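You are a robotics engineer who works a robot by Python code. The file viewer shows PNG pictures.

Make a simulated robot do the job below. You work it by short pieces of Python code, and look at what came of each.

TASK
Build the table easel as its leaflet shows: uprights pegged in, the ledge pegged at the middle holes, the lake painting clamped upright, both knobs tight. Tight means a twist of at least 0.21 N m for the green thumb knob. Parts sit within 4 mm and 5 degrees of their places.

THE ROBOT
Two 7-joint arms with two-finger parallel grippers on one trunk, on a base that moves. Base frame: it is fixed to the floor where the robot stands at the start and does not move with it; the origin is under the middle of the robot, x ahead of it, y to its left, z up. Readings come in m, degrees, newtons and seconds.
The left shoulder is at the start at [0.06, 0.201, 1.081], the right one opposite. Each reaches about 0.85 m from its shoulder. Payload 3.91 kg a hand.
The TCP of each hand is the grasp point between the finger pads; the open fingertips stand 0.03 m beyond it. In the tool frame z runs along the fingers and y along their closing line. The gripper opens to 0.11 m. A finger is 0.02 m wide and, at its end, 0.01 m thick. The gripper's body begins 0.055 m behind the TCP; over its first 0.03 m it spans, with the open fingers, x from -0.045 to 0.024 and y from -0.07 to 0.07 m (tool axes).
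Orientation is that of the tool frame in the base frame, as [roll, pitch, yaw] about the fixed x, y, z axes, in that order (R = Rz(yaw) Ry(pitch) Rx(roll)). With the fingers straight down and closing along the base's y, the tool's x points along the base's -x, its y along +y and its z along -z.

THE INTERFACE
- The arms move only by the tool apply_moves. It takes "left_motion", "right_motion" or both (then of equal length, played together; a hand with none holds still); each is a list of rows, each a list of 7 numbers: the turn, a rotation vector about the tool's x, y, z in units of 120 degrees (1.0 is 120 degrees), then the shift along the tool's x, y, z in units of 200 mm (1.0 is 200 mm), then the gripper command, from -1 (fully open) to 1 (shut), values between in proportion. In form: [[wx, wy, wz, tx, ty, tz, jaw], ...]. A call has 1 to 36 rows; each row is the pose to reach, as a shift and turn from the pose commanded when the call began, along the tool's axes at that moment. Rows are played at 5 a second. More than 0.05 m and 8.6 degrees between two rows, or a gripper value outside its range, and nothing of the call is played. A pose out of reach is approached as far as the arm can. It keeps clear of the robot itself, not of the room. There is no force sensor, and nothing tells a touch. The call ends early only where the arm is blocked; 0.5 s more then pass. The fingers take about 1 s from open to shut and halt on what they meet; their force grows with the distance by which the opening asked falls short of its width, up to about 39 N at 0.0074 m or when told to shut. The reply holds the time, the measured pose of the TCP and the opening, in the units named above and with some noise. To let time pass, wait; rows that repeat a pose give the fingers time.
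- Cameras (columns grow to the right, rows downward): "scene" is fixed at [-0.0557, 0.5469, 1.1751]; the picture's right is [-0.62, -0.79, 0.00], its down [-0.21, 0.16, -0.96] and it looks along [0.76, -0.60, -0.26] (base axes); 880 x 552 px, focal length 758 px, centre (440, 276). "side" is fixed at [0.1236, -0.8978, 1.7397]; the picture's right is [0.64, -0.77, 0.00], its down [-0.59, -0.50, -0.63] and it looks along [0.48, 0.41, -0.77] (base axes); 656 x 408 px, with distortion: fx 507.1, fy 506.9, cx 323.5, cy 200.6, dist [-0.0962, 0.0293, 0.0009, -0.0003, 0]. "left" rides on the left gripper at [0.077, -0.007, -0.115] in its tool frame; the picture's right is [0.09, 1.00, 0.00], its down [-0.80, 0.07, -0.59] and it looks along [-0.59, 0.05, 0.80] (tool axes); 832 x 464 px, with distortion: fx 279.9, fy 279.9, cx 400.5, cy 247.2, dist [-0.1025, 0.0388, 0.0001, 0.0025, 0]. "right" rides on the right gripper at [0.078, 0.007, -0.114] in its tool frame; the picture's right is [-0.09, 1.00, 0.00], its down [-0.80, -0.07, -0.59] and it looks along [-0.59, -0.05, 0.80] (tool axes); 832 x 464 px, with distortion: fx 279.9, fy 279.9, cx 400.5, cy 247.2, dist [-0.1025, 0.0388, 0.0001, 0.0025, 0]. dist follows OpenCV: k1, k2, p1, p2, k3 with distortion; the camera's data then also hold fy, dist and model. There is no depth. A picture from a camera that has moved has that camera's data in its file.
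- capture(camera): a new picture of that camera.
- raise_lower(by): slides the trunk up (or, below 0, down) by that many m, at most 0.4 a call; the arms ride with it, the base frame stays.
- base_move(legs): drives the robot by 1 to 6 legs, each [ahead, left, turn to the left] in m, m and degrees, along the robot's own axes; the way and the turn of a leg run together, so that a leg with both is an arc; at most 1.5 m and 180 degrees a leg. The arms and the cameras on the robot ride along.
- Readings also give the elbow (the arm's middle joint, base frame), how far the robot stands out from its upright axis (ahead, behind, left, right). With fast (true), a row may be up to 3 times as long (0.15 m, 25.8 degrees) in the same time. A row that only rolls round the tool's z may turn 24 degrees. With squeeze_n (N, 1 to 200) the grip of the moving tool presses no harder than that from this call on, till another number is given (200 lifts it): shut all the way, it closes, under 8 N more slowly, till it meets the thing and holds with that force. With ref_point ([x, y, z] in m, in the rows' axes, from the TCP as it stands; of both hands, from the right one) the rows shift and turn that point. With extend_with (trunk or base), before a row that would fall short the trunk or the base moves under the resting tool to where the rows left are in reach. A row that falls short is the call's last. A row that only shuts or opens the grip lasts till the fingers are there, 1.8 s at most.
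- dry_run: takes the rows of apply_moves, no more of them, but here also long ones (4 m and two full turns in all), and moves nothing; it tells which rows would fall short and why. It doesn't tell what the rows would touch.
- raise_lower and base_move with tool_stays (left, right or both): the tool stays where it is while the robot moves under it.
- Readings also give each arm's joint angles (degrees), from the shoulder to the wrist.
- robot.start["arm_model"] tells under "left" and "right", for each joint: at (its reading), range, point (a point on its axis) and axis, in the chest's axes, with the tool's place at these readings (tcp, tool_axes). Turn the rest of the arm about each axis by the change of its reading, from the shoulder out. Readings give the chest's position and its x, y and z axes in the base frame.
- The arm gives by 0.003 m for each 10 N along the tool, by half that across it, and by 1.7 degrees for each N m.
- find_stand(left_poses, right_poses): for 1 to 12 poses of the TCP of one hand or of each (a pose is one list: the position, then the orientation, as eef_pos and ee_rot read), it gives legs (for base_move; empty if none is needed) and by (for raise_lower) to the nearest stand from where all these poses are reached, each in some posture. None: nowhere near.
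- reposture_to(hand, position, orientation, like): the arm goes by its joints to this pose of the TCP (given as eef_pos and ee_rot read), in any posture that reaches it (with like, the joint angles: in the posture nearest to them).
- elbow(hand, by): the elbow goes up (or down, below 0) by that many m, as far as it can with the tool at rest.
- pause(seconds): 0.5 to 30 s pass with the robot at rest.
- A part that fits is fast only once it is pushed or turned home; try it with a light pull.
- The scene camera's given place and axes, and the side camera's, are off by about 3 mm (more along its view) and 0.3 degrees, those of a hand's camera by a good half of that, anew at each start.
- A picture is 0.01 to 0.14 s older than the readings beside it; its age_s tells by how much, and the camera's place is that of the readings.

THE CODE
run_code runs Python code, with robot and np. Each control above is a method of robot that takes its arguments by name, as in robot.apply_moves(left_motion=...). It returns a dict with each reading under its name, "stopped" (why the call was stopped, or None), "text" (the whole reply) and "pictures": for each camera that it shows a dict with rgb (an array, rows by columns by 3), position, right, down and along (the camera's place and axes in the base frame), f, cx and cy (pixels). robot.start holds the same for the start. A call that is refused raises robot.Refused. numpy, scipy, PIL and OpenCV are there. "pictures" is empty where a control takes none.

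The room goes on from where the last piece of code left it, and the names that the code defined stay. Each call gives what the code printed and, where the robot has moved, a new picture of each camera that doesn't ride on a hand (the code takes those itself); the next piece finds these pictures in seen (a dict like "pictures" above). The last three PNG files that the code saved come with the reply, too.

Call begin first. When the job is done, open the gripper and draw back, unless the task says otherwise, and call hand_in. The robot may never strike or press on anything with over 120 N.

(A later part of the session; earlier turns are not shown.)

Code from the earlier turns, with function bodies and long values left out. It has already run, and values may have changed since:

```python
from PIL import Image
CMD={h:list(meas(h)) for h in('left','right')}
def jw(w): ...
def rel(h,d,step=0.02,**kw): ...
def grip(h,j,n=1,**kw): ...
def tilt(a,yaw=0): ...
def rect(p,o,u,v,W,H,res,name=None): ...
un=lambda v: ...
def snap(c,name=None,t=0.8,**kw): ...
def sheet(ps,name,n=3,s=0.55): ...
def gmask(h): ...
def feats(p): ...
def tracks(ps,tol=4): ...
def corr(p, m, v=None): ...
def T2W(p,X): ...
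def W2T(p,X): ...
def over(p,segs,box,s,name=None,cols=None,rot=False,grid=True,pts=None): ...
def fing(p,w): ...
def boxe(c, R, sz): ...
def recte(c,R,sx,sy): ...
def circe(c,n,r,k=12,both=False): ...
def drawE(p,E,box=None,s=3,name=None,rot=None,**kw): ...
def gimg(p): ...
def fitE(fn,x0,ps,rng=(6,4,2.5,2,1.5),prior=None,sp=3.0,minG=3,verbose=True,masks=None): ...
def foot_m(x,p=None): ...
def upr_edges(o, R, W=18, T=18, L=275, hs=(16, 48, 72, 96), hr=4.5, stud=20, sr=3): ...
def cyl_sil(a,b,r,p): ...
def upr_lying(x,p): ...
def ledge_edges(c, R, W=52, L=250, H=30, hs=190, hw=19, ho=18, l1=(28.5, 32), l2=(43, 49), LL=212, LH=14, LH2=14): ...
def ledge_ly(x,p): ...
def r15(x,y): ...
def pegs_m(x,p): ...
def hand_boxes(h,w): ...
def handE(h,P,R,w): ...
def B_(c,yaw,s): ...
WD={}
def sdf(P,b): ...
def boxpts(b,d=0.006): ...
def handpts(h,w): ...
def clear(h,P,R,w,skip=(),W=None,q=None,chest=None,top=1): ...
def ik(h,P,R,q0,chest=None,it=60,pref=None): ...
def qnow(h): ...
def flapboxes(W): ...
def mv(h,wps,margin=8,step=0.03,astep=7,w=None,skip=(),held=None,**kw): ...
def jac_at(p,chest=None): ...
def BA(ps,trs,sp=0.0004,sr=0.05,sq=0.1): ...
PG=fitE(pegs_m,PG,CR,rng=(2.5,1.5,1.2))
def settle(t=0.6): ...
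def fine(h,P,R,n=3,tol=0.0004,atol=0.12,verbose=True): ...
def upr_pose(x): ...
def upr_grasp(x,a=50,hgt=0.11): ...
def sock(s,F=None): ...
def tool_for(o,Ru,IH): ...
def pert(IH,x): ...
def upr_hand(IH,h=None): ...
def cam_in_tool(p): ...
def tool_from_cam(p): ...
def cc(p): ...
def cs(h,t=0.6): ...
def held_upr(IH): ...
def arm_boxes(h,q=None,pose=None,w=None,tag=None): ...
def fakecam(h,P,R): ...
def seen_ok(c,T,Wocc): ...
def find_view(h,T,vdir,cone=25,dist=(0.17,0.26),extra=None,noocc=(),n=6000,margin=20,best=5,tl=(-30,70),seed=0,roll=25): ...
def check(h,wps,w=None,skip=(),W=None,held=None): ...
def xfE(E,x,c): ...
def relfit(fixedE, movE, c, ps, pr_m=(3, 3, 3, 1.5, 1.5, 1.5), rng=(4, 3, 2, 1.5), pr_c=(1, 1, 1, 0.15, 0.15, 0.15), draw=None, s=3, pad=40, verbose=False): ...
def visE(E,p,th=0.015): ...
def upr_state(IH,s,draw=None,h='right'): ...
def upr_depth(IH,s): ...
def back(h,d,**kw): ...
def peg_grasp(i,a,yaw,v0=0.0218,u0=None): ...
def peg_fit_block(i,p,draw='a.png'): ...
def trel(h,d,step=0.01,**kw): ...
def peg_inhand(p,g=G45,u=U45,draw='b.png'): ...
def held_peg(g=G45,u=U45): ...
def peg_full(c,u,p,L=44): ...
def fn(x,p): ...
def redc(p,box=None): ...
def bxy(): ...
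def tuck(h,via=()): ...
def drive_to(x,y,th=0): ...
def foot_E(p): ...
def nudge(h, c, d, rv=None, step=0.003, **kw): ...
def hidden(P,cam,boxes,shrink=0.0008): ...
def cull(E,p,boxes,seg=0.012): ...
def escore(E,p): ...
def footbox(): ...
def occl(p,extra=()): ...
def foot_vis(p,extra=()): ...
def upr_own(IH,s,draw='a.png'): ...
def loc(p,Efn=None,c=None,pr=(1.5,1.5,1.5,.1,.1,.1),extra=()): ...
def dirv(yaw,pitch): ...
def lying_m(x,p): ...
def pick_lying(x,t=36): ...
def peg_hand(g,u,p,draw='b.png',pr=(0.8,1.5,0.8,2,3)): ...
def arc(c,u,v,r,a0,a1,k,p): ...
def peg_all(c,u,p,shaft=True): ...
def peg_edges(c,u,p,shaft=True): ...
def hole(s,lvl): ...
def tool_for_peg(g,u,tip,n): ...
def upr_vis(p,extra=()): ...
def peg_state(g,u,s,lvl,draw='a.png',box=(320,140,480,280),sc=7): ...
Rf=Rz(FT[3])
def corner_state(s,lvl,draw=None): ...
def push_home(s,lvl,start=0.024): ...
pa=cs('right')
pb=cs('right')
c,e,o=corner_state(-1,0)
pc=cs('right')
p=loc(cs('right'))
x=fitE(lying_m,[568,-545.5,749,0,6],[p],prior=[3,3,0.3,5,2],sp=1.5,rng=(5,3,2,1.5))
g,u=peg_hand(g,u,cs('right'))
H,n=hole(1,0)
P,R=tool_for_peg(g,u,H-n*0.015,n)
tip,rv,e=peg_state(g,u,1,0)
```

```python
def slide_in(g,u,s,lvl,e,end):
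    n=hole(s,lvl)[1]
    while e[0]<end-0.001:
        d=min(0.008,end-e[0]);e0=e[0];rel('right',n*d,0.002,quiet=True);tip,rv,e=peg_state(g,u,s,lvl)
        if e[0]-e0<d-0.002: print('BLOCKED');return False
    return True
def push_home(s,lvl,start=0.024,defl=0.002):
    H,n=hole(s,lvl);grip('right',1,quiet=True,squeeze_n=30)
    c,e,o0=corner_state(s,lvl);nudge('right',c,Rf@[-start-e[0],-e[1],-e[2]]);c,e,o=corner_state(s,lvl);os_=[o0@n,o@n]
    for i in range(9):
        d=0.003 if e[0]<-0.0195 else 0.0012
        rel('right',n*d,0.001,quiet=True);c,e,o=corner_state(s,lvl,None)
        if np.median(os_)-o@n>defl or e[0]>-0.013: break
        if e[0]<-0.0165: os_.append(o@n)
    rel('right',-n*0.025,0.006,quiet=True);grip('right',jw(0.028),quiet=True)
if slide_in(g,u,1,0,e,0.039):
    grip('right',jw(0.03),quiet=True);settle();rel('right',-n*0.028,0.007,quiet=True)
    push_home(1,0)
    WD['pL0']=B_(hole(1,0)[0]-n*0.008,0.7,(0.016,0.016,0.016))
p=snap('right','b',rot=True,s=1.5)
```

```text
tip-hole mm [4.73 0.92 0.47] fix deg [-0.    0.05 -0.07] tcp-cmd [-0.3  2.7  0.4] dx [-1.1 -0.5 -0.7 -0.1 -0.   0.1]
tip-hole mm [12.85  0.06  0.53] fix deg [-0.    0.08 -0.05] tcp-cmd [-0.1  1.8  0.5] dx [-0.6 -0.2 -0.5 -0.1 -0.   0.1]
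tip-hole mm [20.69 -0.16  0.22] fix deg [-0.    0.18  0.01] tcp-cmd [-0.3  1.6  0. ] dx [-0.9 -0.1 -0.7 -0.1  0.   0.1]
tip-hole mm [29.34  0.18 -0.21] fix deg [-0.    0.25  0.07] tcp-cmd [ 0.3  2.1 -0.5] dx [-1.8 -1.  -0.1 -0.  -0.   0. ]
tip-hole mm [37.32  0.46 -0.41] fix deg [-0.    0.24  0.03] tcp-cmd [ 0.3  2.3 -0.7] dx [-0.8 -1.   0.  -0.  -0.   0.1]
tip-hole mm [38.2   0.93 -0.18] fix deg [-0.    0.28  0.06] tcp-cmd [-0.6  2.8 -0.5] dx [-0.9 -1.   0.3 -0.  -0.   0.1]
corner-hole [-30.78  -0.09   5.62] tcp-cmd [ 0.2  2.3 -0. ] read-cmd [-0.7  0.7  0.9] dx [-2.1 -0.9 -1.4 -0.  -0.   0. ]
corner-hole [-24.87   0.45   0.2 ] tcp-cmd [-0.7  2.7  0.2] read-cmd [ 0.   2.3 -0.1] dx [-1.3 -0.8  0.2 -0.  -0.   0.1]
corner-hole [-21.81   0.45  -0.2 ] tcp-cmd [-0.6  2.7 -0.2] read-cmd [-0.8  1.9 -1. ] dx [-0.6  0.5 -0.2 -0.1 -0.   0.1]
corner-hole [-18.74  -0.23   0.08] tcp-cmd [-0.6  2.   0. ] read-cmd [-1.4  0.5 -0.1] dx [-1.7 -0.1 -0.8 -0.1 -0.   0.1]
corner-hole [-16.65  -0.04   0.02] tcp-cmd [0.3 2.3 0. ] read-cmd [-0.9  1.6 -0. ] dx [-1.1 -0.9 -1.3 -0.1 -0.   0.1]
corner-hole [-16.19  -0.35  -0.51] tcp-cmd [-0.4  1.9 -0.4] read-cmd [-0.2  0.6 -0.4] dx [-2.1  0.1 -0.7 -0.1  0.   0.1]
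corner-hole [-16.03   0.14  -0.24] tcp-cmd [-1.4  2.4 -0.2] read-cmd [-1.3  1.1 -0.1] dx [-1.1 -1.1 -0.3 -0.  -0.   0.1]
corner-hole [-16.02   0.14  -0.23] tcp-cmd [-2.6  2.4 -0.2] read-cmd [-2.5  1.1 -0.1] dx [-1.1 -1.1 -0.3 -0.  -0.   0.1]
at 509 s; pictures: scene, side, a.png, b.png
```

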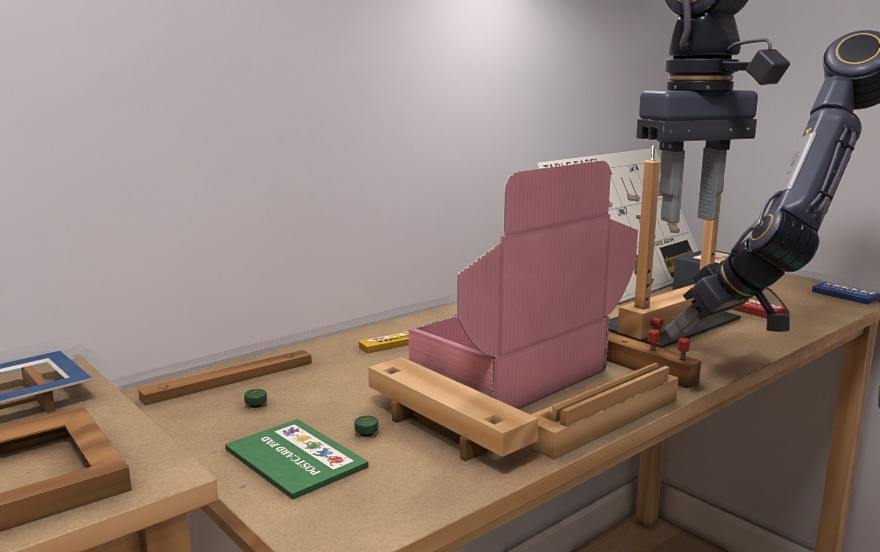

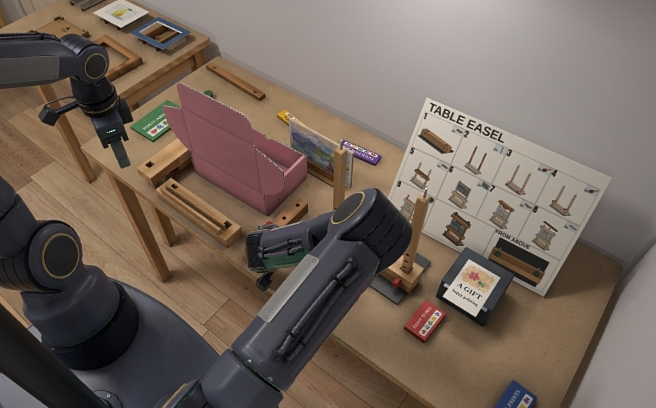

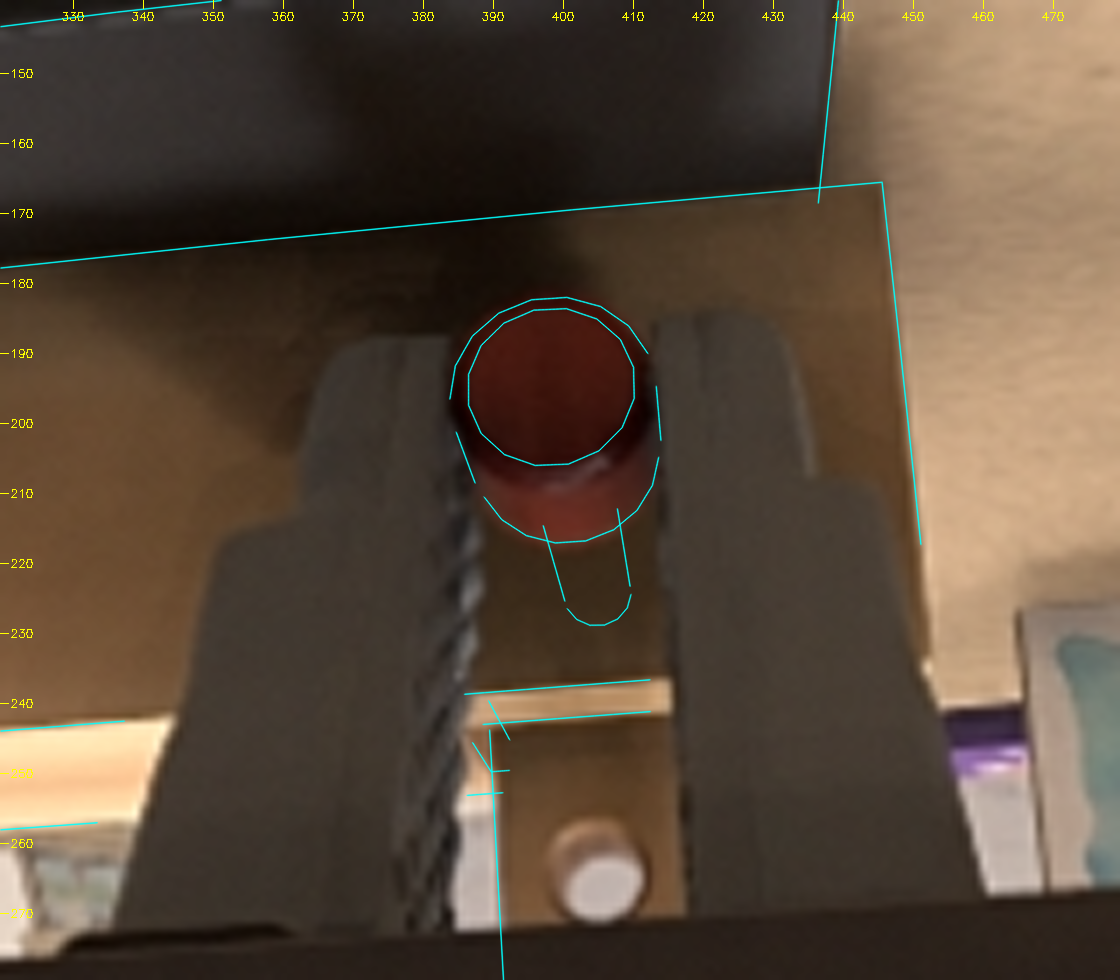

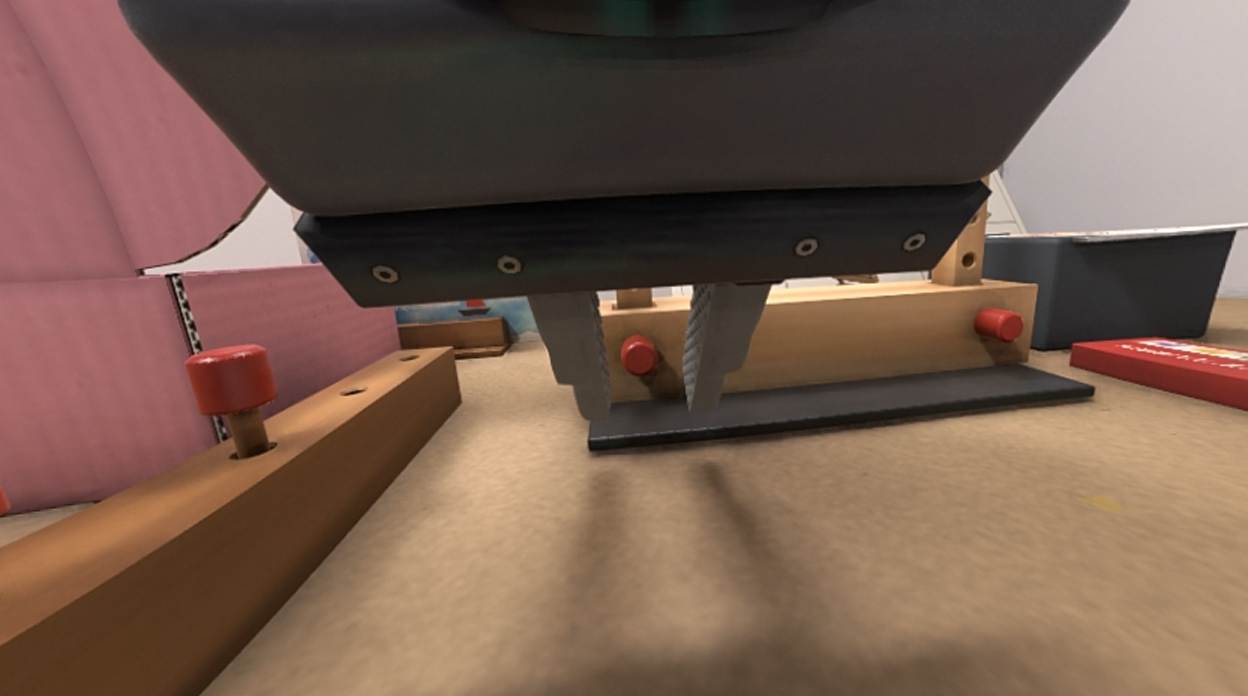

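```python
def gv(a,u0,v0):
    ar=np.radians(a);u=np.array([-np.cos(ar),0,np.sin(ar)]);v=np.array([np.sin(ar),0,np.cos(ar)]);return u*u0+v*v0,u
def take_peg(i,yaw,via,a=43,u0=0.0155,v0=0.019):
    Pg,Rg=peg_grasp(i,a,yaw,v0,u0);G,U=gv(a,u0,v0);pre=Pg-Rg[:,2]*0.03
    mv('right',via+[(pre,Rg)],margin=8)
    p=cs('right');c=peg_fit_block(i,p);print(c,W2T(p,c))
    d=W2T(p,c)[0]-G
    if np.linalg.norm(d-[0,0,0.03])>0.007: raise RuntimeError('peg?')
    trel('right',d,0.008,quiet=True)
    p=cs('right');c=peg_fit_block(i,p);g=W2T(p,c)[0];print(g-G)
    grip('right',1,squeeze_n=30);settle()
    WD.pop('peg%d'%i)
    check('right',[(CMD['right'][0]+[0,0,0.04],None)])
    rel('right',(0,0,0.04),0.005)
    g[1]=0.0003
    return peg_hand(g,U,cs('right'),pr=(1,1.5,1,2,3))
def peg_fit_block(i,p,draw='a.png'):
    c=np.array([PG[2*i]/1e3,PG[2*i+1]/1e3,0.7966])
    fn=lambda x,p:peg_all(c+np.array(x)*1e-3,np.array([0,0,-1.]),p,False)
    x=fitE(fn,np.zeros(3),[p],prior=[2,2,0.3],sp=1.5,rng=(5,3,2,1.5))
    drawE(p,fn(x,p),(300,110,500,285),4,draw);return c+x*1e-3
g,u=take_peg(0,-88,[((0.56,-0.50,0.85),tilt(25,0)),((0.53,-0.47,0.87),tilt(-10,-45)),((0.53,-0.43,0.85),tilt(-42,-82))]);print(g,u)
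```

```text
check right [(14.2, 'peg0'), (22.7, 'peg1'), (30.3, 'pegblock'), (30.4, 'table')] ikerr 0.0 lim 35 q [ 19.  76.  43. 100. -47.  20. 129.]
right pos [ 0.5295 -0.3995  0.8307] rot [-180.0, -46.7, 92.2] w 0.0279 q [18.3, 75.7, 42.2, 100.1, -46.8, 19.6, 129.1] | err mm [ 0.6  0.8 -2. ] deg [-0.3  -0.01  0.2 ]
fit [-0.32 -1.97 -0.06] n 74 med 0.42 sd [0.13 0.2  0.3 ]
[ 0.5271 -0.3614  0.7965] [[0.0011 0.001  0.0518]]
fit [-1.57 -2.38 -0.07] n 96 med 0.36 sd [0.1  0.16 0.29]
[-0.0005  0.0014  0.0001]
right pos [ 0.527  -0.3814  0.8126] rot [179.7, -47.0, 92.6] w 0.0147 q [15.3, 78.8, 39.9, 97.6, -47.2, 17.0, 129.2] | err mm [-2.2 -0.8 -1. ] deg [ 0.01 -0.2   0.38]
check right [(23.1, 'pegblock'), (24.0, 'peg1'), (44.9, 'flap4'), (49.6, 'flap3')] ikerr 0.0 lim 41 q [ 15.  74.  43.  99. -45.  20. 131.]
right pos [ 0.5295 -0.3796  0.8541] rot [179.7, -47.0, 92.6] w 0.0147 q [14.6, 73.9, 42.9, 99.7, -45.7, 19.6, 132.1] | err mm [0.3 1.  0.5] deg [ 0.01 -0.2   0.38]
fit [ 0.5   0.21  0.42 -0.17 -0.2 ] n 106 med 0.24 sd [0.39 0.1  0.73 0.34 0.44]
[0.0017 0.0005 0.025 ] [-0.7337 -0.003   0.6795]
at 520 s; pictures: scene, side, a.png, b.png
```

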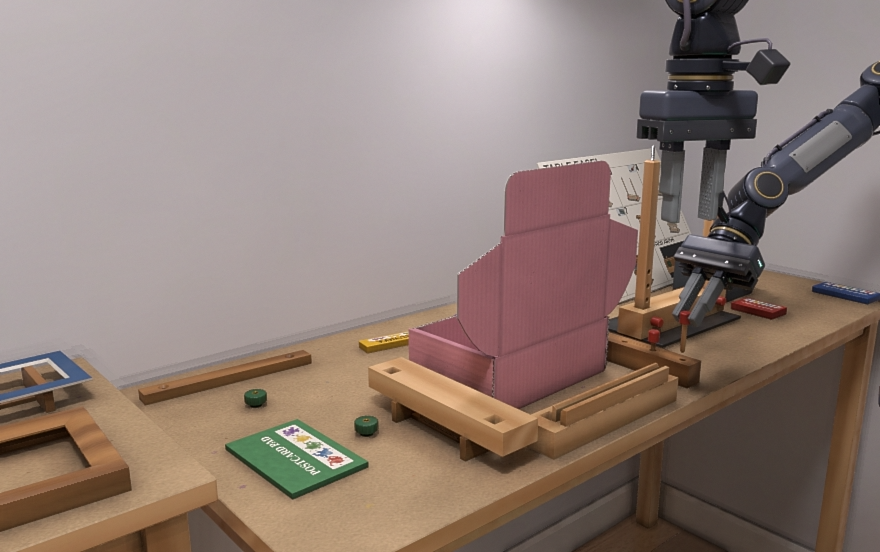

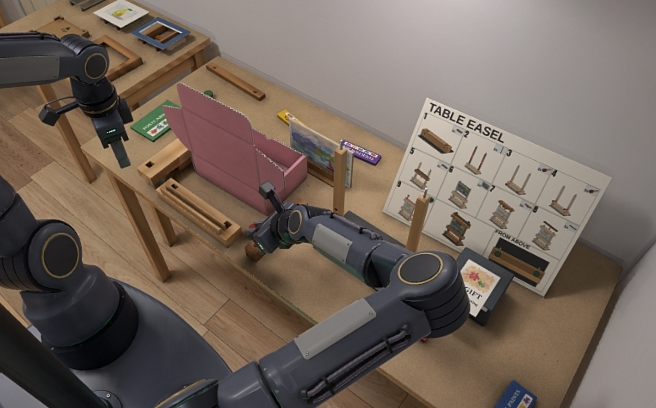

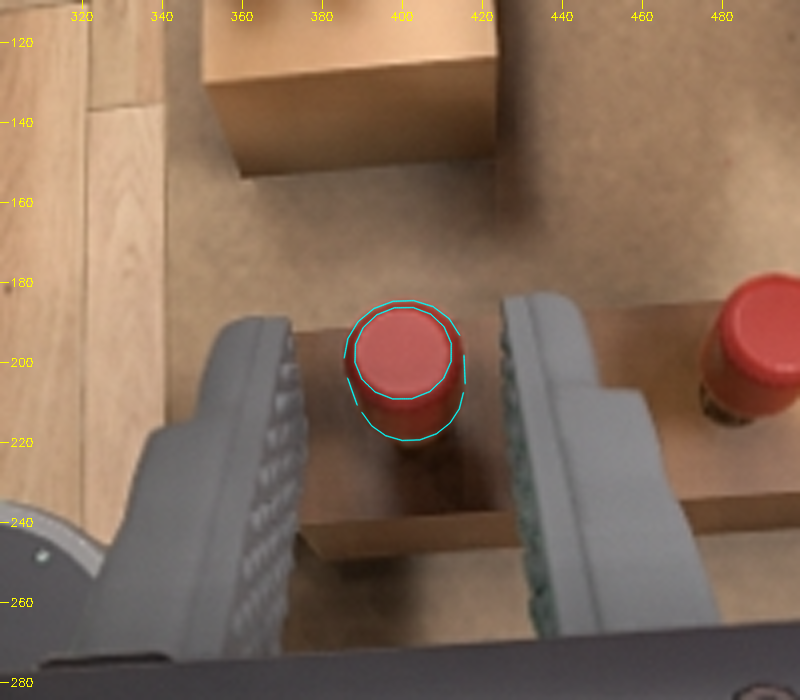

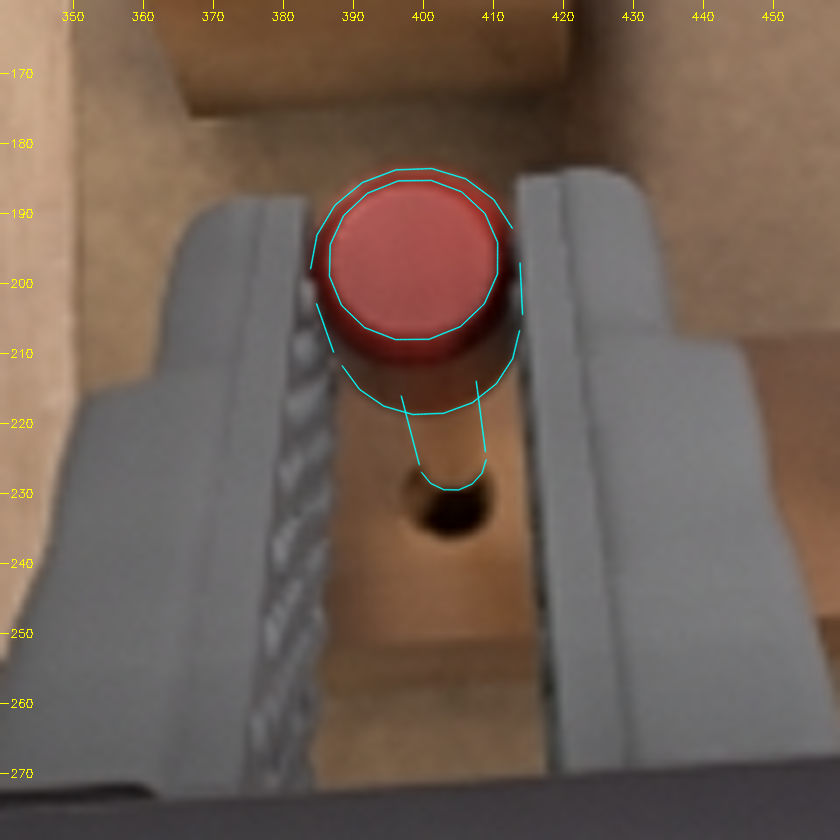

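```python
def upr_vis(p,extra=()):
    out=[]
    for s in(-1,1):
        so,sR=sock(s);E=upr_edges(so,sR,18,18,120,(14,38,62),5.0)[8:]
        out+=cull(E,p,occl(p,extra)+[footbox()])
    return out
H,n=hole(-1,1);P,R=tool_for_peg(g,u,H-n*0.02,n)
mv('right',[((0.53,-0.40,0.875),None),((0.53,-0.45,0.89),tilt(-42,-82)),((0.53,-0.52,0.90),tilt(-10,-45)),((0.55,-0.62,0.88),tilt(25,0)),(P-n*0.02,R),(P,R)],held=held_peg(g,u),margin=8,step=0.02)
g,u=peg_hand(g,u,cs('right'));print(g,u)
tip,rv,e=peg_state(g,u,-1,1)
```

```text
check right [(20.0, 'held/uR'), (20.5, 'held/pegblock'), (37.4, 'held/foot'), (40.4, 'peg1')] ikerr 0.0 lim 15 q [  30.   55.   33.  123. -147.   49.  114.]
right pos [ 0.5915 -0.6652  0.8502] rot [179.8, 43.0, -179.1] w 0.0147 q [31.0, 54.8, 33.9, 123.5, -147.0, 49.6, 114.1] | err mm [ 0.1 -0.8  0.3] deg [ 0.15 -0.19  0.17]
fit [ 0.06 -0.08  0.26  0.3  -0.2 ] n 111 med 0.44 sd [0.35 0.1  0.64 0.29 0.43]
[0.0017 0.0004 0.0252] [-0.736   0.0021  0.677 ]
tip-hole mm [-19.9    0.57   0.15] fix deg [-0.    0.26 -0.47] tcp-cmd [-0.1  0.1  0.1] dx [-1.2 -0.4  0.1 -0.1 -0.   0. ]
at 526 s; pictures: scene, side, b.png, a.png
```

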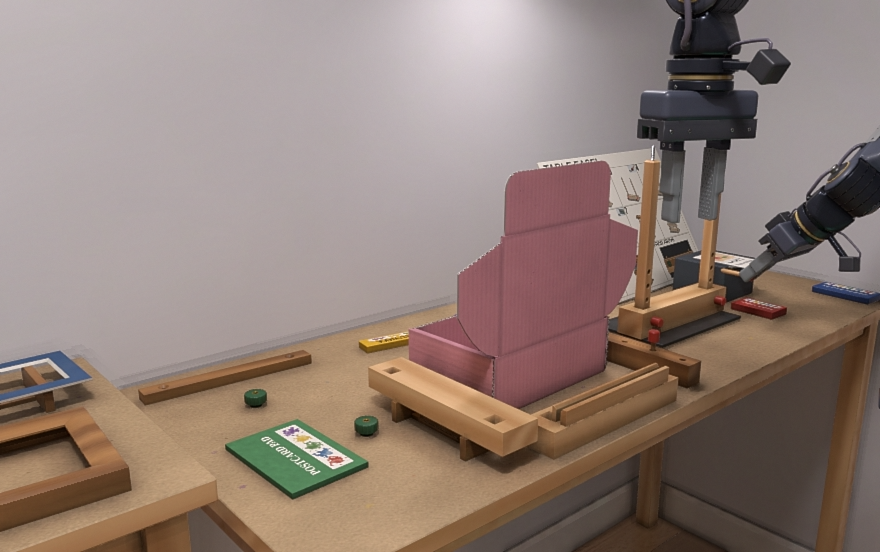

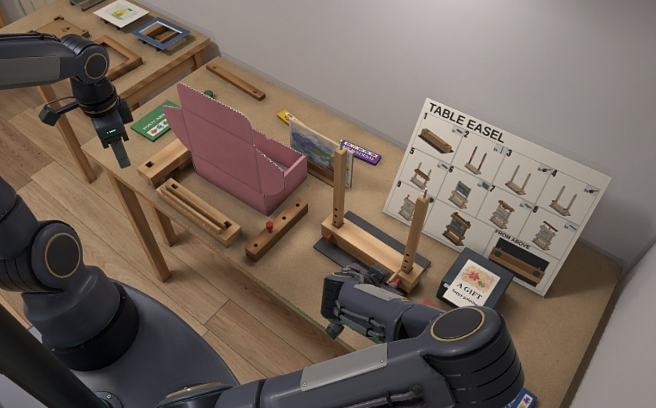

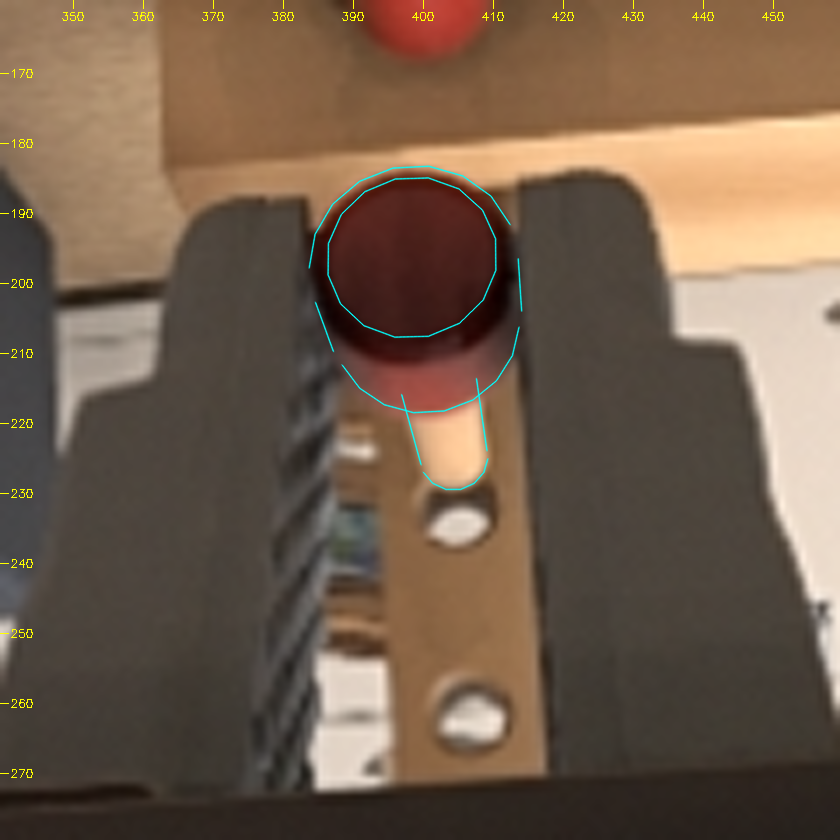

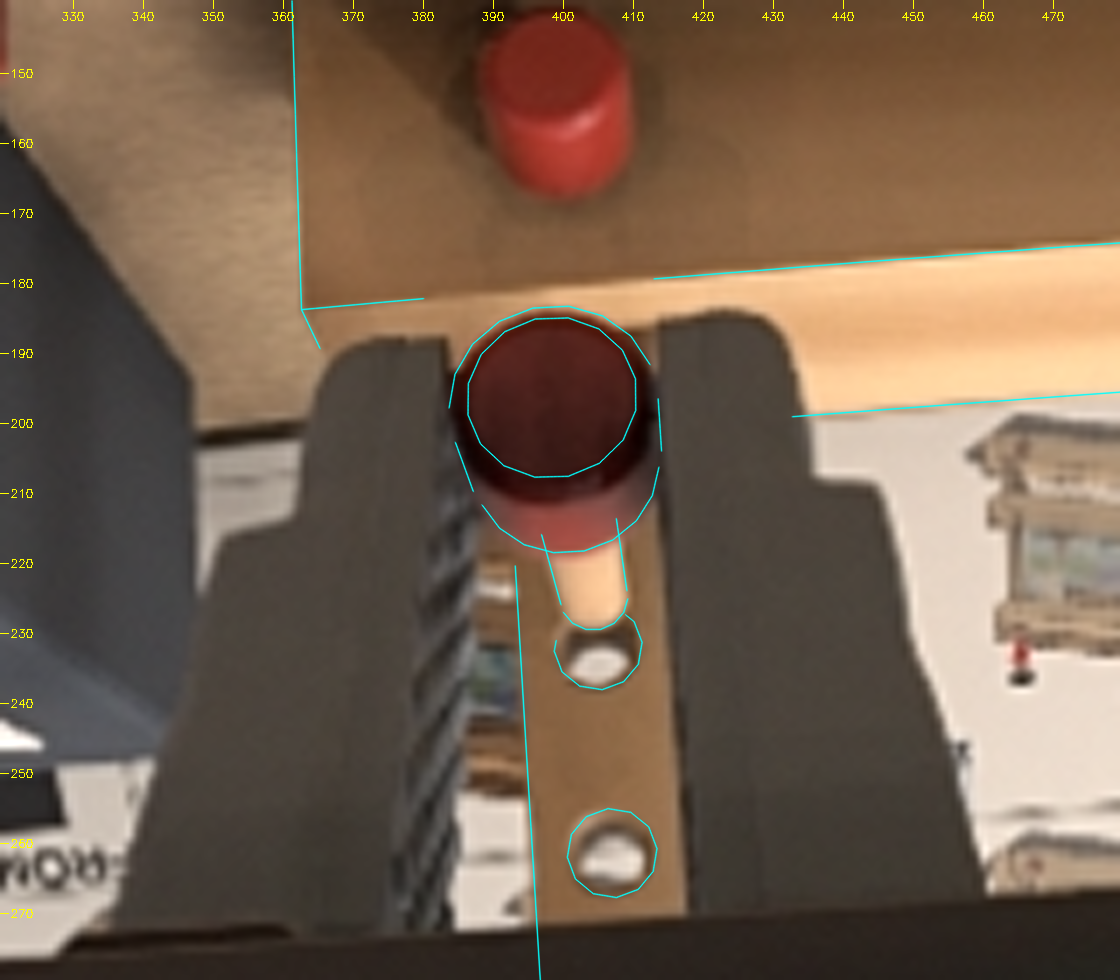

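```python
nudge('right',tip,Rf@[-0.004-e[0],-e[1]*0.8,-e[2]*0.8],rv*0.7);tip,rv,e=peg_state(g,u,-1,1)
if np.hypot(e[1],e[2])<0.0014 and slide_in(g,u,-1,1,e,0.037):
    grip('right',jw(0.03),quiet=True);settle();rel('right',-n*0.03,0.007,quiet=True)
    push_home(-1,1,start=0.026,defl=0.0016)
    WD['pR1']=B_(hole(-1,1)[0]+n*0.014,0.7,(0.06,0.016,0.016))
p=snap('right','b',rot=True,s=1.5)
```

```text
tip-hole mm [-3.46  0.4  -0.8 ] fix deg [-0.    0.19 -0.08] tcp-cmd [ 0.5  0.5 -0.8] dx [-1.5  0.5  0.1 -0.  -0.1 -0. ]
tip-hole mm [ 5.18  0.5  -0.69] fix deg [-0.    0.21 -0.14] tcp-cmd [ 1.1  0.5 -0.7] dx [-1.6 -0.  -0.3 -0.  -0.   0. ]
tip-hole mm [12.41  0.34  0.14] fix deg [-0.    0.13 -0.03] tcp-cmd [0.3 0.5 0.2] dx [-1.1  0.9  1.1  0.   0.  -0. ]
tip-hole mm [20.42  0.64 -0.56] fix deg [-0.    0.26 -0.03] tcp-cmd [ 0.3  0.8 -0.7] dx [-1.   0.2 -0.7 -0.1 -0.1  0. ]
tip-hole mm [28.94  0.56 -0.48] fix deg [-0.    0.12 -0.05] tcp-cmd [ 0.9  0.7 -0.4] dx [-0.8 -0.2 -1.3 -0.  -0.  -0. ]
tip-hole mm [36.25  0.44 -0.7 ] fix deg [-0.    0.24 -0.1 ] tcp-cmd [ 0.1  0.5 -0.8] dx [-0.8 -0.   1.1 -0.1 -0.1 -0. ]
corner-hole [-34.06  -0.24   3.67] tcp-cmd [ 0.   0.3 -0.6] read-cmd [-1.3  0.5  0.2] dx [-0.7  0.7 -0.1 -0.1 -0.1 -0. ]
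corner-hole [-25.73  -0.08   0.08] tcp-cmd [ 0.3  0.3 -0.5] read-cmd [-0.5 -0.5  0.1] dx [-0.7 -0.2  0.6 -0.1 -0.   0. ]
corner-hole [-23.26  -0.5    0.21] tcp-cmd [-0.2 -0.2 -0.4] read-cmd [-0.4 -0.8  0.3] dx [-1.4  1.7  0.5 -0.1 -0.  -0. ]
corner-hole [-20.01  -0.23   0.83] tcp-cmd [0.  0.1 0.3] read-cmd [-1.5  0.1  1. ] dx [-0.4  0.7 -0.  -0.1 -0.  -0. ]
corner-hole [-16.25   0.4    0.94] tcp-cmd [0.8 0.7 0.4] read-cmd [1.5 1.2 0. ] dx [-1.4  0.4 -0.7 -0.1 -0.1 -0. ]
corner-hole [-14.98  -0.11   0.5 ] tcp-cmd [ 0.9  0.3 -0.1] read-cmd [0.5 0.6 0.8] dx [-1.   0.5  0.8 -0.1 -0.1 -0.1]
corner-hole [-14.68  -0.01   0.18] tcp-cmd [-0.   0.4 -0.4] read-cmd [-0.5  0.2 -0.8] dx [-1.1  0.6  0.8 -0.1 -0.1 -0.1]
corner-hole [-14.4    0.1    0.58] tcp-cmd [-0.9  0.4  0.1] read-cmd [-2.1  0.7  0.5] dx [-1.7  0.3  0.5 -0.1 -0.1 -0. ]
corner-hole [-14.24   0.01  -0.24] tcp-cmd [-1.9  0.3 -0.6] read-cmd [-2.4  0.7  0.2] dx [-1.3 -1.   0.5 -0.1 -0.1 -0.1]
at 557 s; pictures: scene, side, a.png, b.png
```

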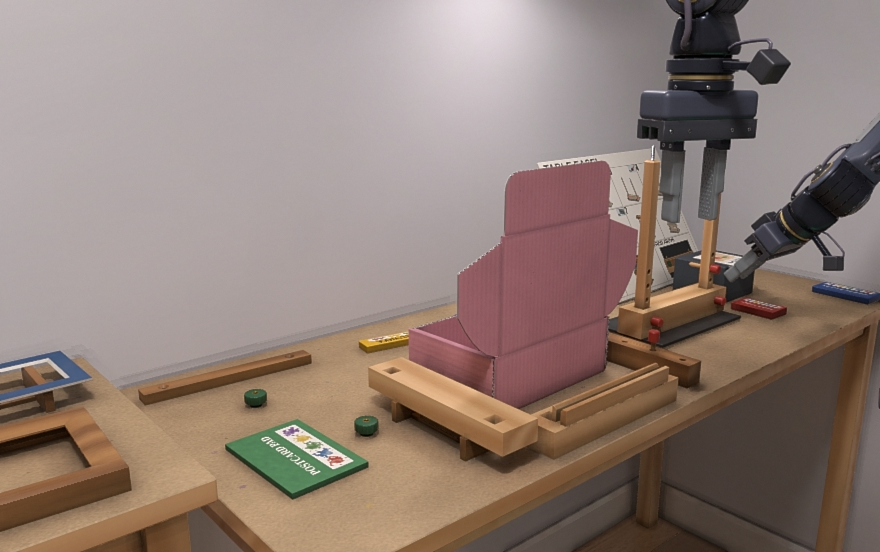

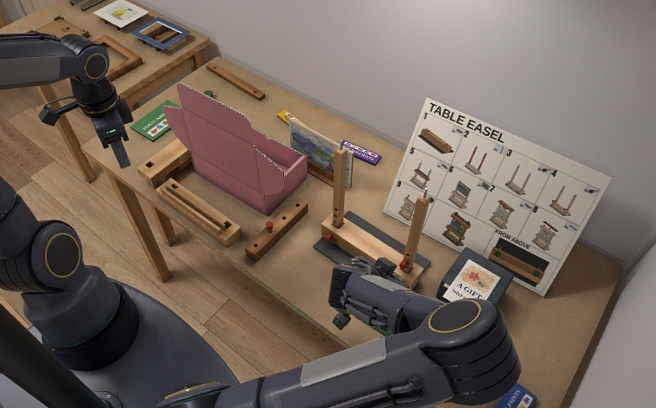

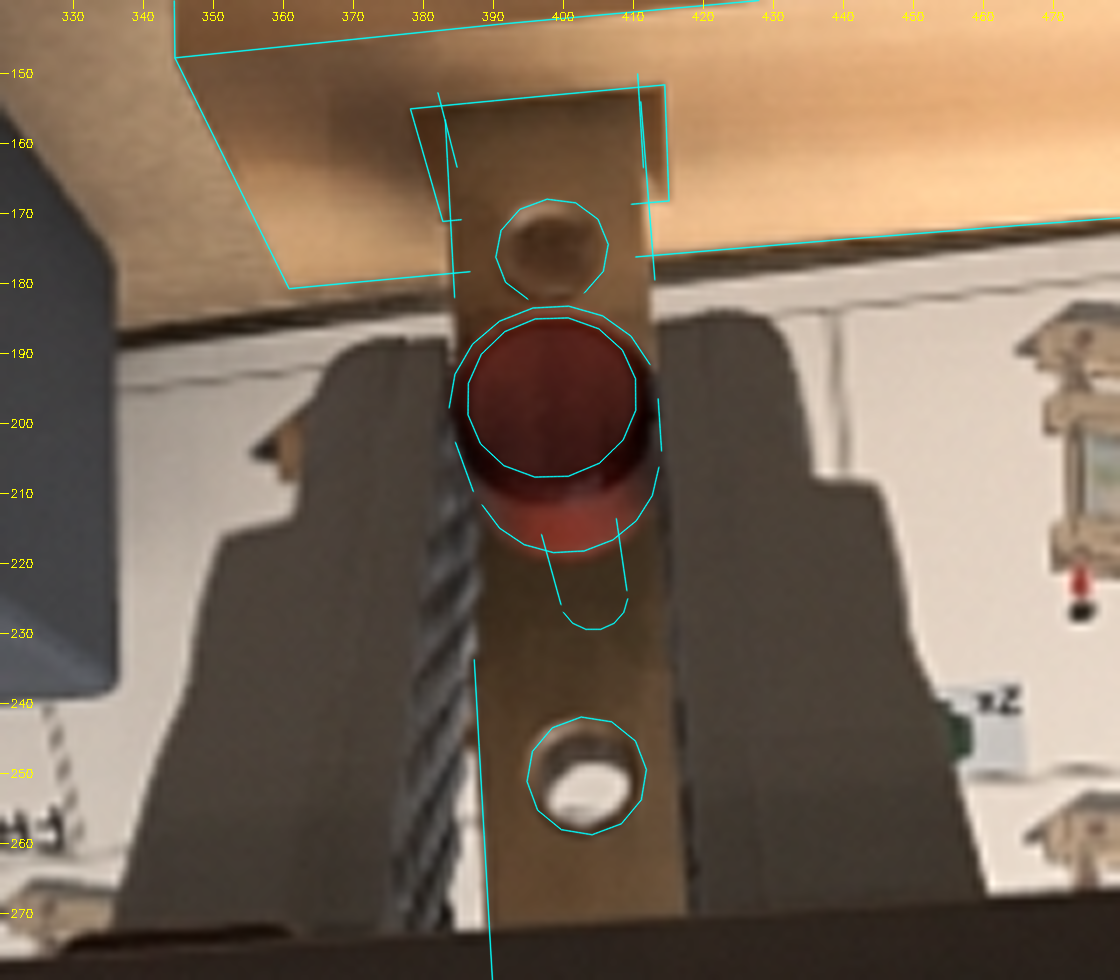

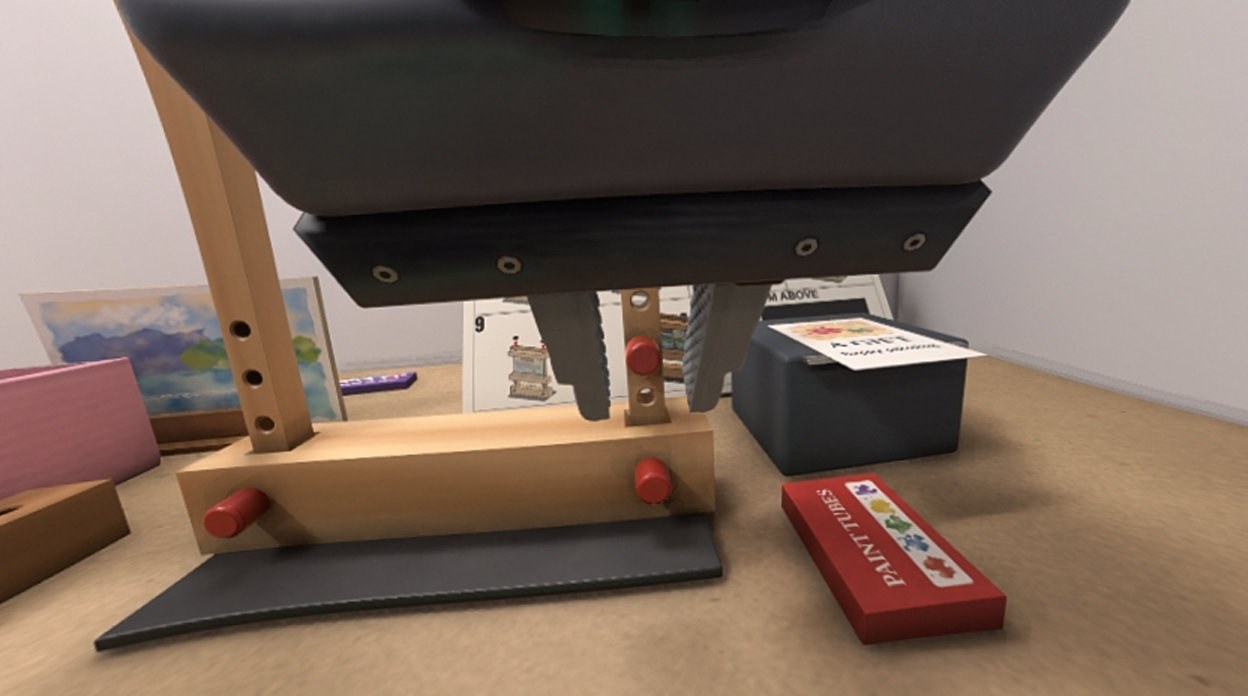

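```python
g,u=take_peg(1,-92,[((0.57,-0.62,0.88),tilt(25,0)),((0.55,-0.50,0.88),tilt(-10,-45)),((0.57,-0.43,0.85),tilt(-42,-88))]);print(g,u)
H,n=hole(1,1);P,R=tool_for_peg(g,u,H-n*0.02,n)
mv('right',[((0.57,-0.40,0.87),None),((0.55,-0.45,0.88),tilt(-42,-85)),((0.54,-0.50,0.90),tilt(-10,-45)),((0.55,-0.49,0.88),tilt(25,0)),(P-n*0.02,R),(P,R)],held=held_peg(g,u),margin=8,step=0.02)
g,u=peg_hand(g,u,cs('right'));print(g,u)
tip,rv,e=peg_state(g,u,1,1)
nudge('right',tip,Rf@[-0.004-e[0],-e[1]*0.8,-e[2]*0.8],rv*0.7);tip,rv,e=peg_state(g,u,1,1)
```

```text
check right [(14.3, 'peg1'), (29.8, 'pegblock'), (31.1, 'pR1'), (32.9, 'uL')] ikerr 0.0002 lim 28 q [ 17.  77.  43.  92. -42.  23. 126.]
right pos [ 0.5745 -0.3972  0.8323] rot [180.0, -46.9, 88.2] w 0.0281 q [17.0, 77.1, 43.1, 92.2, -42.8, 22.3, 127.0] | err mm [-1.6  1.1 -0.4] deg [-0.1  0.   0.2]
fit [-1.49 -1.97 -0.04] n 72 med 0.27 sd [0.13 0.19 0.3 ]
[ 0.576  -0.3593  0.7966] [[-0.0004  0.0016  0.0512]]
fit [-1.   -3.36 -0.1 ] n 96 med 0.28 sd [0.1  0.15 0.29]
[ 0.0001 -0.0006 -0.0013]
right pos [ 0.5773 -0.3787  0.813 ] rot [179.8, -47.0, 88.2] w 0.0145 q [14.6, 80.7, 41.7, 88.9, -42.8, 20.9, 126.4] | err mm [-1.   1.4  0. ] deg [-0.   -0.14  0.05]
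check right [(22.5, 'pegblock'), (28.7, 'flap2'), (28.9, 'flap1'), (32.7, 'flap3')] ikerr 0.0 lim 39 q [ 14.  76.  44.  91. -41.  23. 129.]
right pos [ 0.5776 -0.3792  0.8544] rot [179.9, -47.0, 88.1] w 0.0145 q [13.9, 76.0, 43.9, 91.3, -42.5, 22.9, 130.0] | err mm [-0.7  0.9  1.4] deg [-0.   -0.07  0.03]
fit [-0.06  0.15  1.03 -0.69  0.12] n 109 med 0.24 sd [0.37 0.1  0.73 0.34 0.44]
[0.0016 0.0005 0.0242] [-0.7299 -0.012   0.6835]
check right [(18.2, 'held/pegblock'), (20.0, 'held/uL'), (34.9, 'flap2'), (35.1, 'uL')] ikerr 0.0002 lim 35 q [  -8.   66.   25.  111. -128.   59.  126.]
right pos [ 0.589  -0.4746  0.8497] rot [-179.8, 43.1, -178.4] w 0.0144 q [-8.2, 65.6, 25.1, 111.2, -128.0, 58.5, 126.4] | err mm [-0.5 -0.1  0.5] deg [-0.14  0.02  0.08]
fit [-0.12  0.    0.32  0.22  0.03] n 106 med 0.36 sd [0.34 0.11 0.65 0.29 0.46]
[0.0015 0.0005 0.0245] [-0.7295 -0.0082  0.6839]
tip-hole mm [-19.8   0.7  -0. ] fix deg [ 0.   -0.14 -0.25] tcp-cmd [-0.1  0.5  0.3] dx [-1.3 -0.7 -0.2 -0.  -0.1  0. ]
tip-hole mm [-3.89  1.87  0.03] fix deg [ 0.   -0.22 -0.24] tcp-cmd [0.1 2.  0.5] dx [-1.6 -0.3 -0.7  0.  -0.   0.1]
at 578 s; pictures: scene, side, b.png, a.png
```

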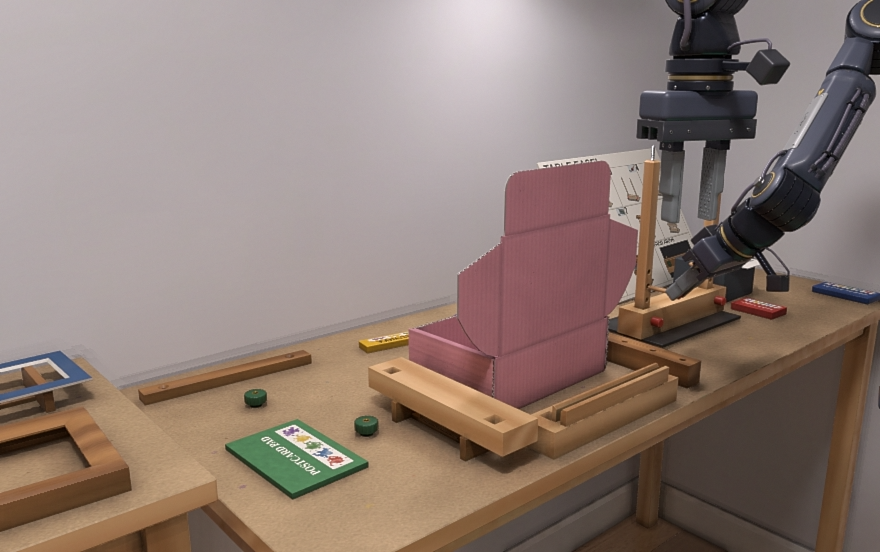

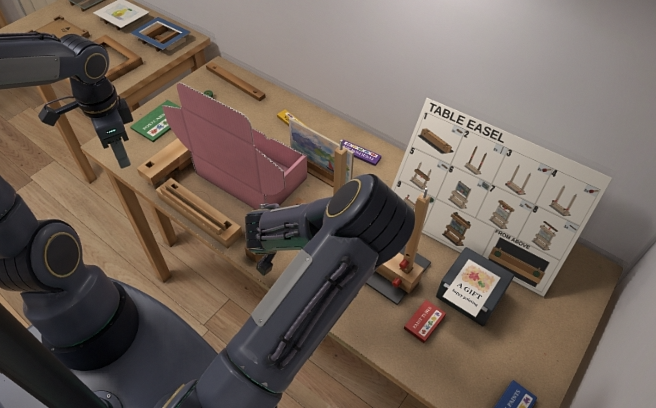

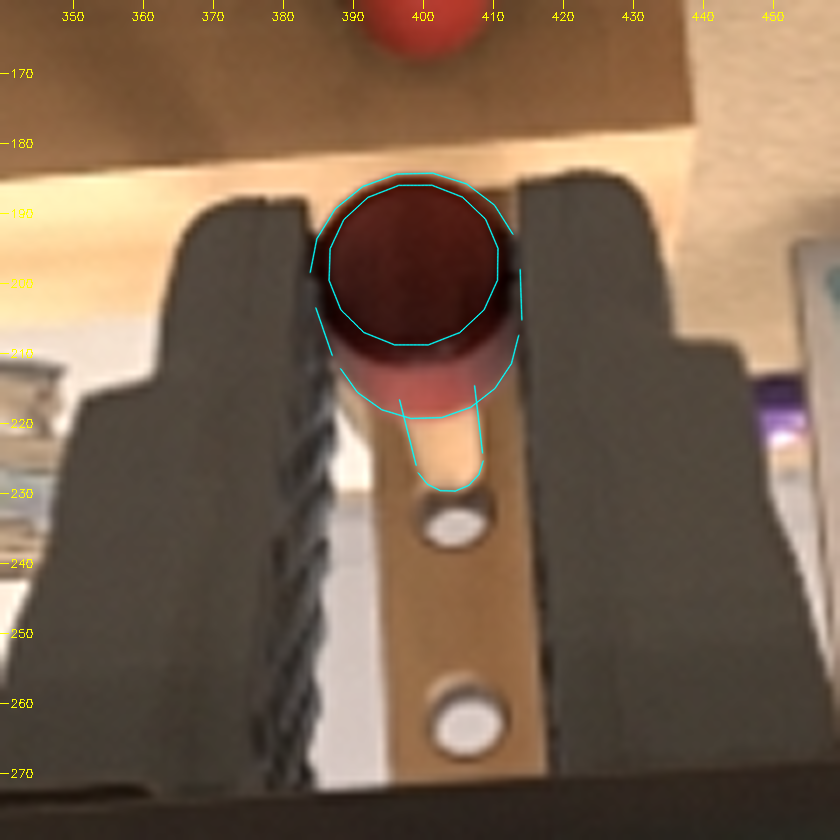

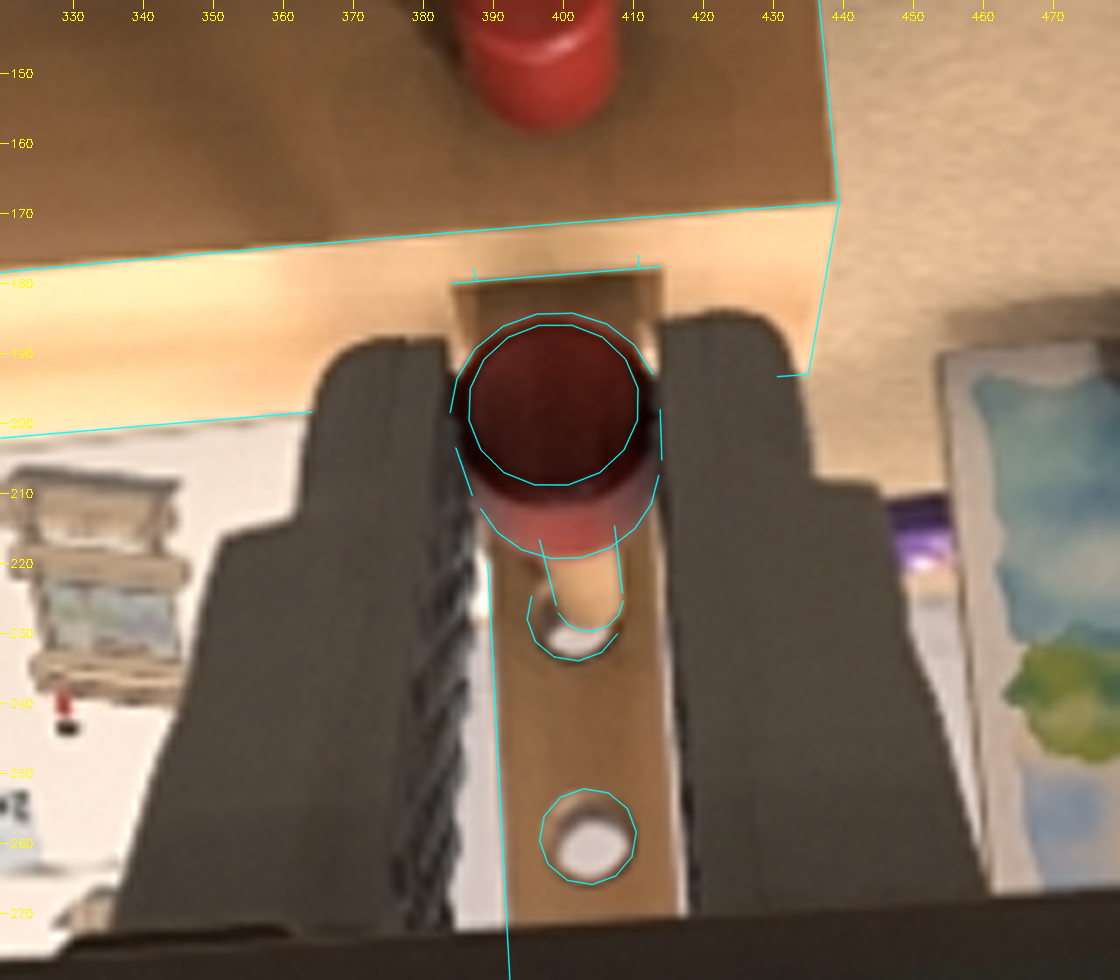

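```python
for k in range(3):
    nudge('right',tip,Rf@[-0.002-e[0],-e[1]*0.85,-e[2]*0.8],None);tip,rv,e=peg_state(g,u,1,1)
    if np.hypot(e[1],e[2])<0.001: break
if np.hypot(e[1],e[2])<0.0014 and slide_in(g,u,1,1,e,0.037):
    grip('right',jw(0.03),quiet=True);settle();rel('right',-n*0.03,0.007,quiet=True)
    push_home(1,1,start=0.026,defl=0.0016)
    WD['pL1']=B_(hole(1,1)[0]+n*0.014,0.7,(0.06,0.016,0.016))
    grip('right',-1,quiet=True)
    mv('right',[((0.58,-0.567,0.87),tilt(35,0))])
p=snap('right','b',rot=True,s=1.5)
```

```text
tip-hole mm [-2.06  0.43  0.29] fix deg [ 0.   -0.16 -0.22] tcp-cmd [-0.   2.2  0.8] dx [-1.1 -0.2 -0.2  0.1 -0.   0. ]
tip-hole mm [ 5.21  1.04 -0.16] fix deg [ 0.   -0.03 -0.32] tcp-cmd [-0.8  2.7  0.2] dx [-0.7 -0.5  0.1 -0.  -0.1  0.1]
tip-hole mm [13.99  0.49 -0.2 ] fix deg [-0.    0.01 -0.3 ] tcp-cmd [-0.   2.2  0.1] dx [-2.2 -0.2  0.7 -0.  -0.   0.1]
tip-hole mm [21.32  0.01 -0.17] fix deg [ 0.   -0.22 -0.22] tcp-cmd [-0.6  1.8  0.4] dx [-1.2 -0.3 -0.2  0.  -0.   0. ]
tip-hole mm [29.41 -0.21 -0.26] fix deg [ 0.   -0.04 -0.23] tcp-cmd [-0.6  1.6  0.1] dx [-2.  -0.4  0.6  0.  -0.1  0.1]
tip-hole mm [37.37  0.36 -0.15] fix deg [ 0.   -0.2  -0.21] tcp-cmd [-0.1  2.2  0.4] dx [-2.  -0.4 -0.6  0.  -0.   0.1]
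corner-hole [-31.62   0.27   3.45] tcp-cmd [ 0.6  2.6 -0.1] read-cmd [1.1 1.2 0.6] dx [-0.5 -0.9 -0.7 -0.  -0.   0.1]
corner-hole [-26.56  -0.27  -0.4 ] tcp-cmd [ 0.   2.3 -0.5] read-cmd [-1.5  1.1 -2.3] dx [-0.5 -1.7 -1.1 -0.  -0.   0.1]
corner-hole [-23.42  -0.98   0.31] tcp-cmd [0.2 1.6 0.2] read-cmd [-0.8  0.4  1. ] dx [-1.1 -0.7  0.6 -0.  -0.   0.2]
corner-hole [-20.7   -0.54  -0.32] tcp-cmd [-0.1  2.  -0.4] read-cmd [-0.4  1.6 -0.3] dx [-2.1 -0.9 -0.8  0.1 -0.   0.1]
corner-hole [-17.65  -0.48  -1.07] tcp-cmd [-0.   2.1 -1.2] read-cmd [-1.   0.6 -1.6] dx [-1.5 -0.7 -0.3 -0.   0.   0.1]
corner-hole [-17.21  -0.71  -0.43] tcp-cmd [-0.8  1.8 -0.5] read-cmd [-1.9  1.3 -1.1] dx [-1.4 -1.  -0.1  0.1  0.   0.1]
corner-hole [-15.95  -0.46   0.07] tcp-cmd [-0.8  2.1 -0.1] read-cmd [-0.9  0.6 -0.2] dx [-1.7 -0.9  0.5 -0.  -0.   0.2]
corner-hole [-14.88   0.04  -0.25] tcp-cmd [-0.9  2.6 -0.4] read-cmd [-1.1  1.1 -0.7] dx [-1.2 -0.4  0.2  0.  -0.   0.1]
corner-hole [-14.71   0.18  -0.1 ] tcp-cmd [-1.9  2.7 -0.2] read-cmd [-2.1  1.2 -0.5] dx [-1.1 -0.5  0.2  0.  -0.   0.1]
check right [(36.9, 'pL1'), (48.1, 'foot'), (51.0, 'uL'), (57.9, 'pL0')] ikerr 0.0 lim 34 q [   3.   52.   24.  118. -120.   46.  116.]
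right pos [ 0.5794 -0.5659  0.8698] rot [179.7, 35.2, 179.9] w 0.1102 q [2.9, 52.0, 24.3, 119.0, -121.0, 46.3, 116.7] | err mm [-0.6  1.1 -0.2] deg [ 0.25 -0.2   0.07]
at 608 s; pictures: scene, side, a.png, b.png
```

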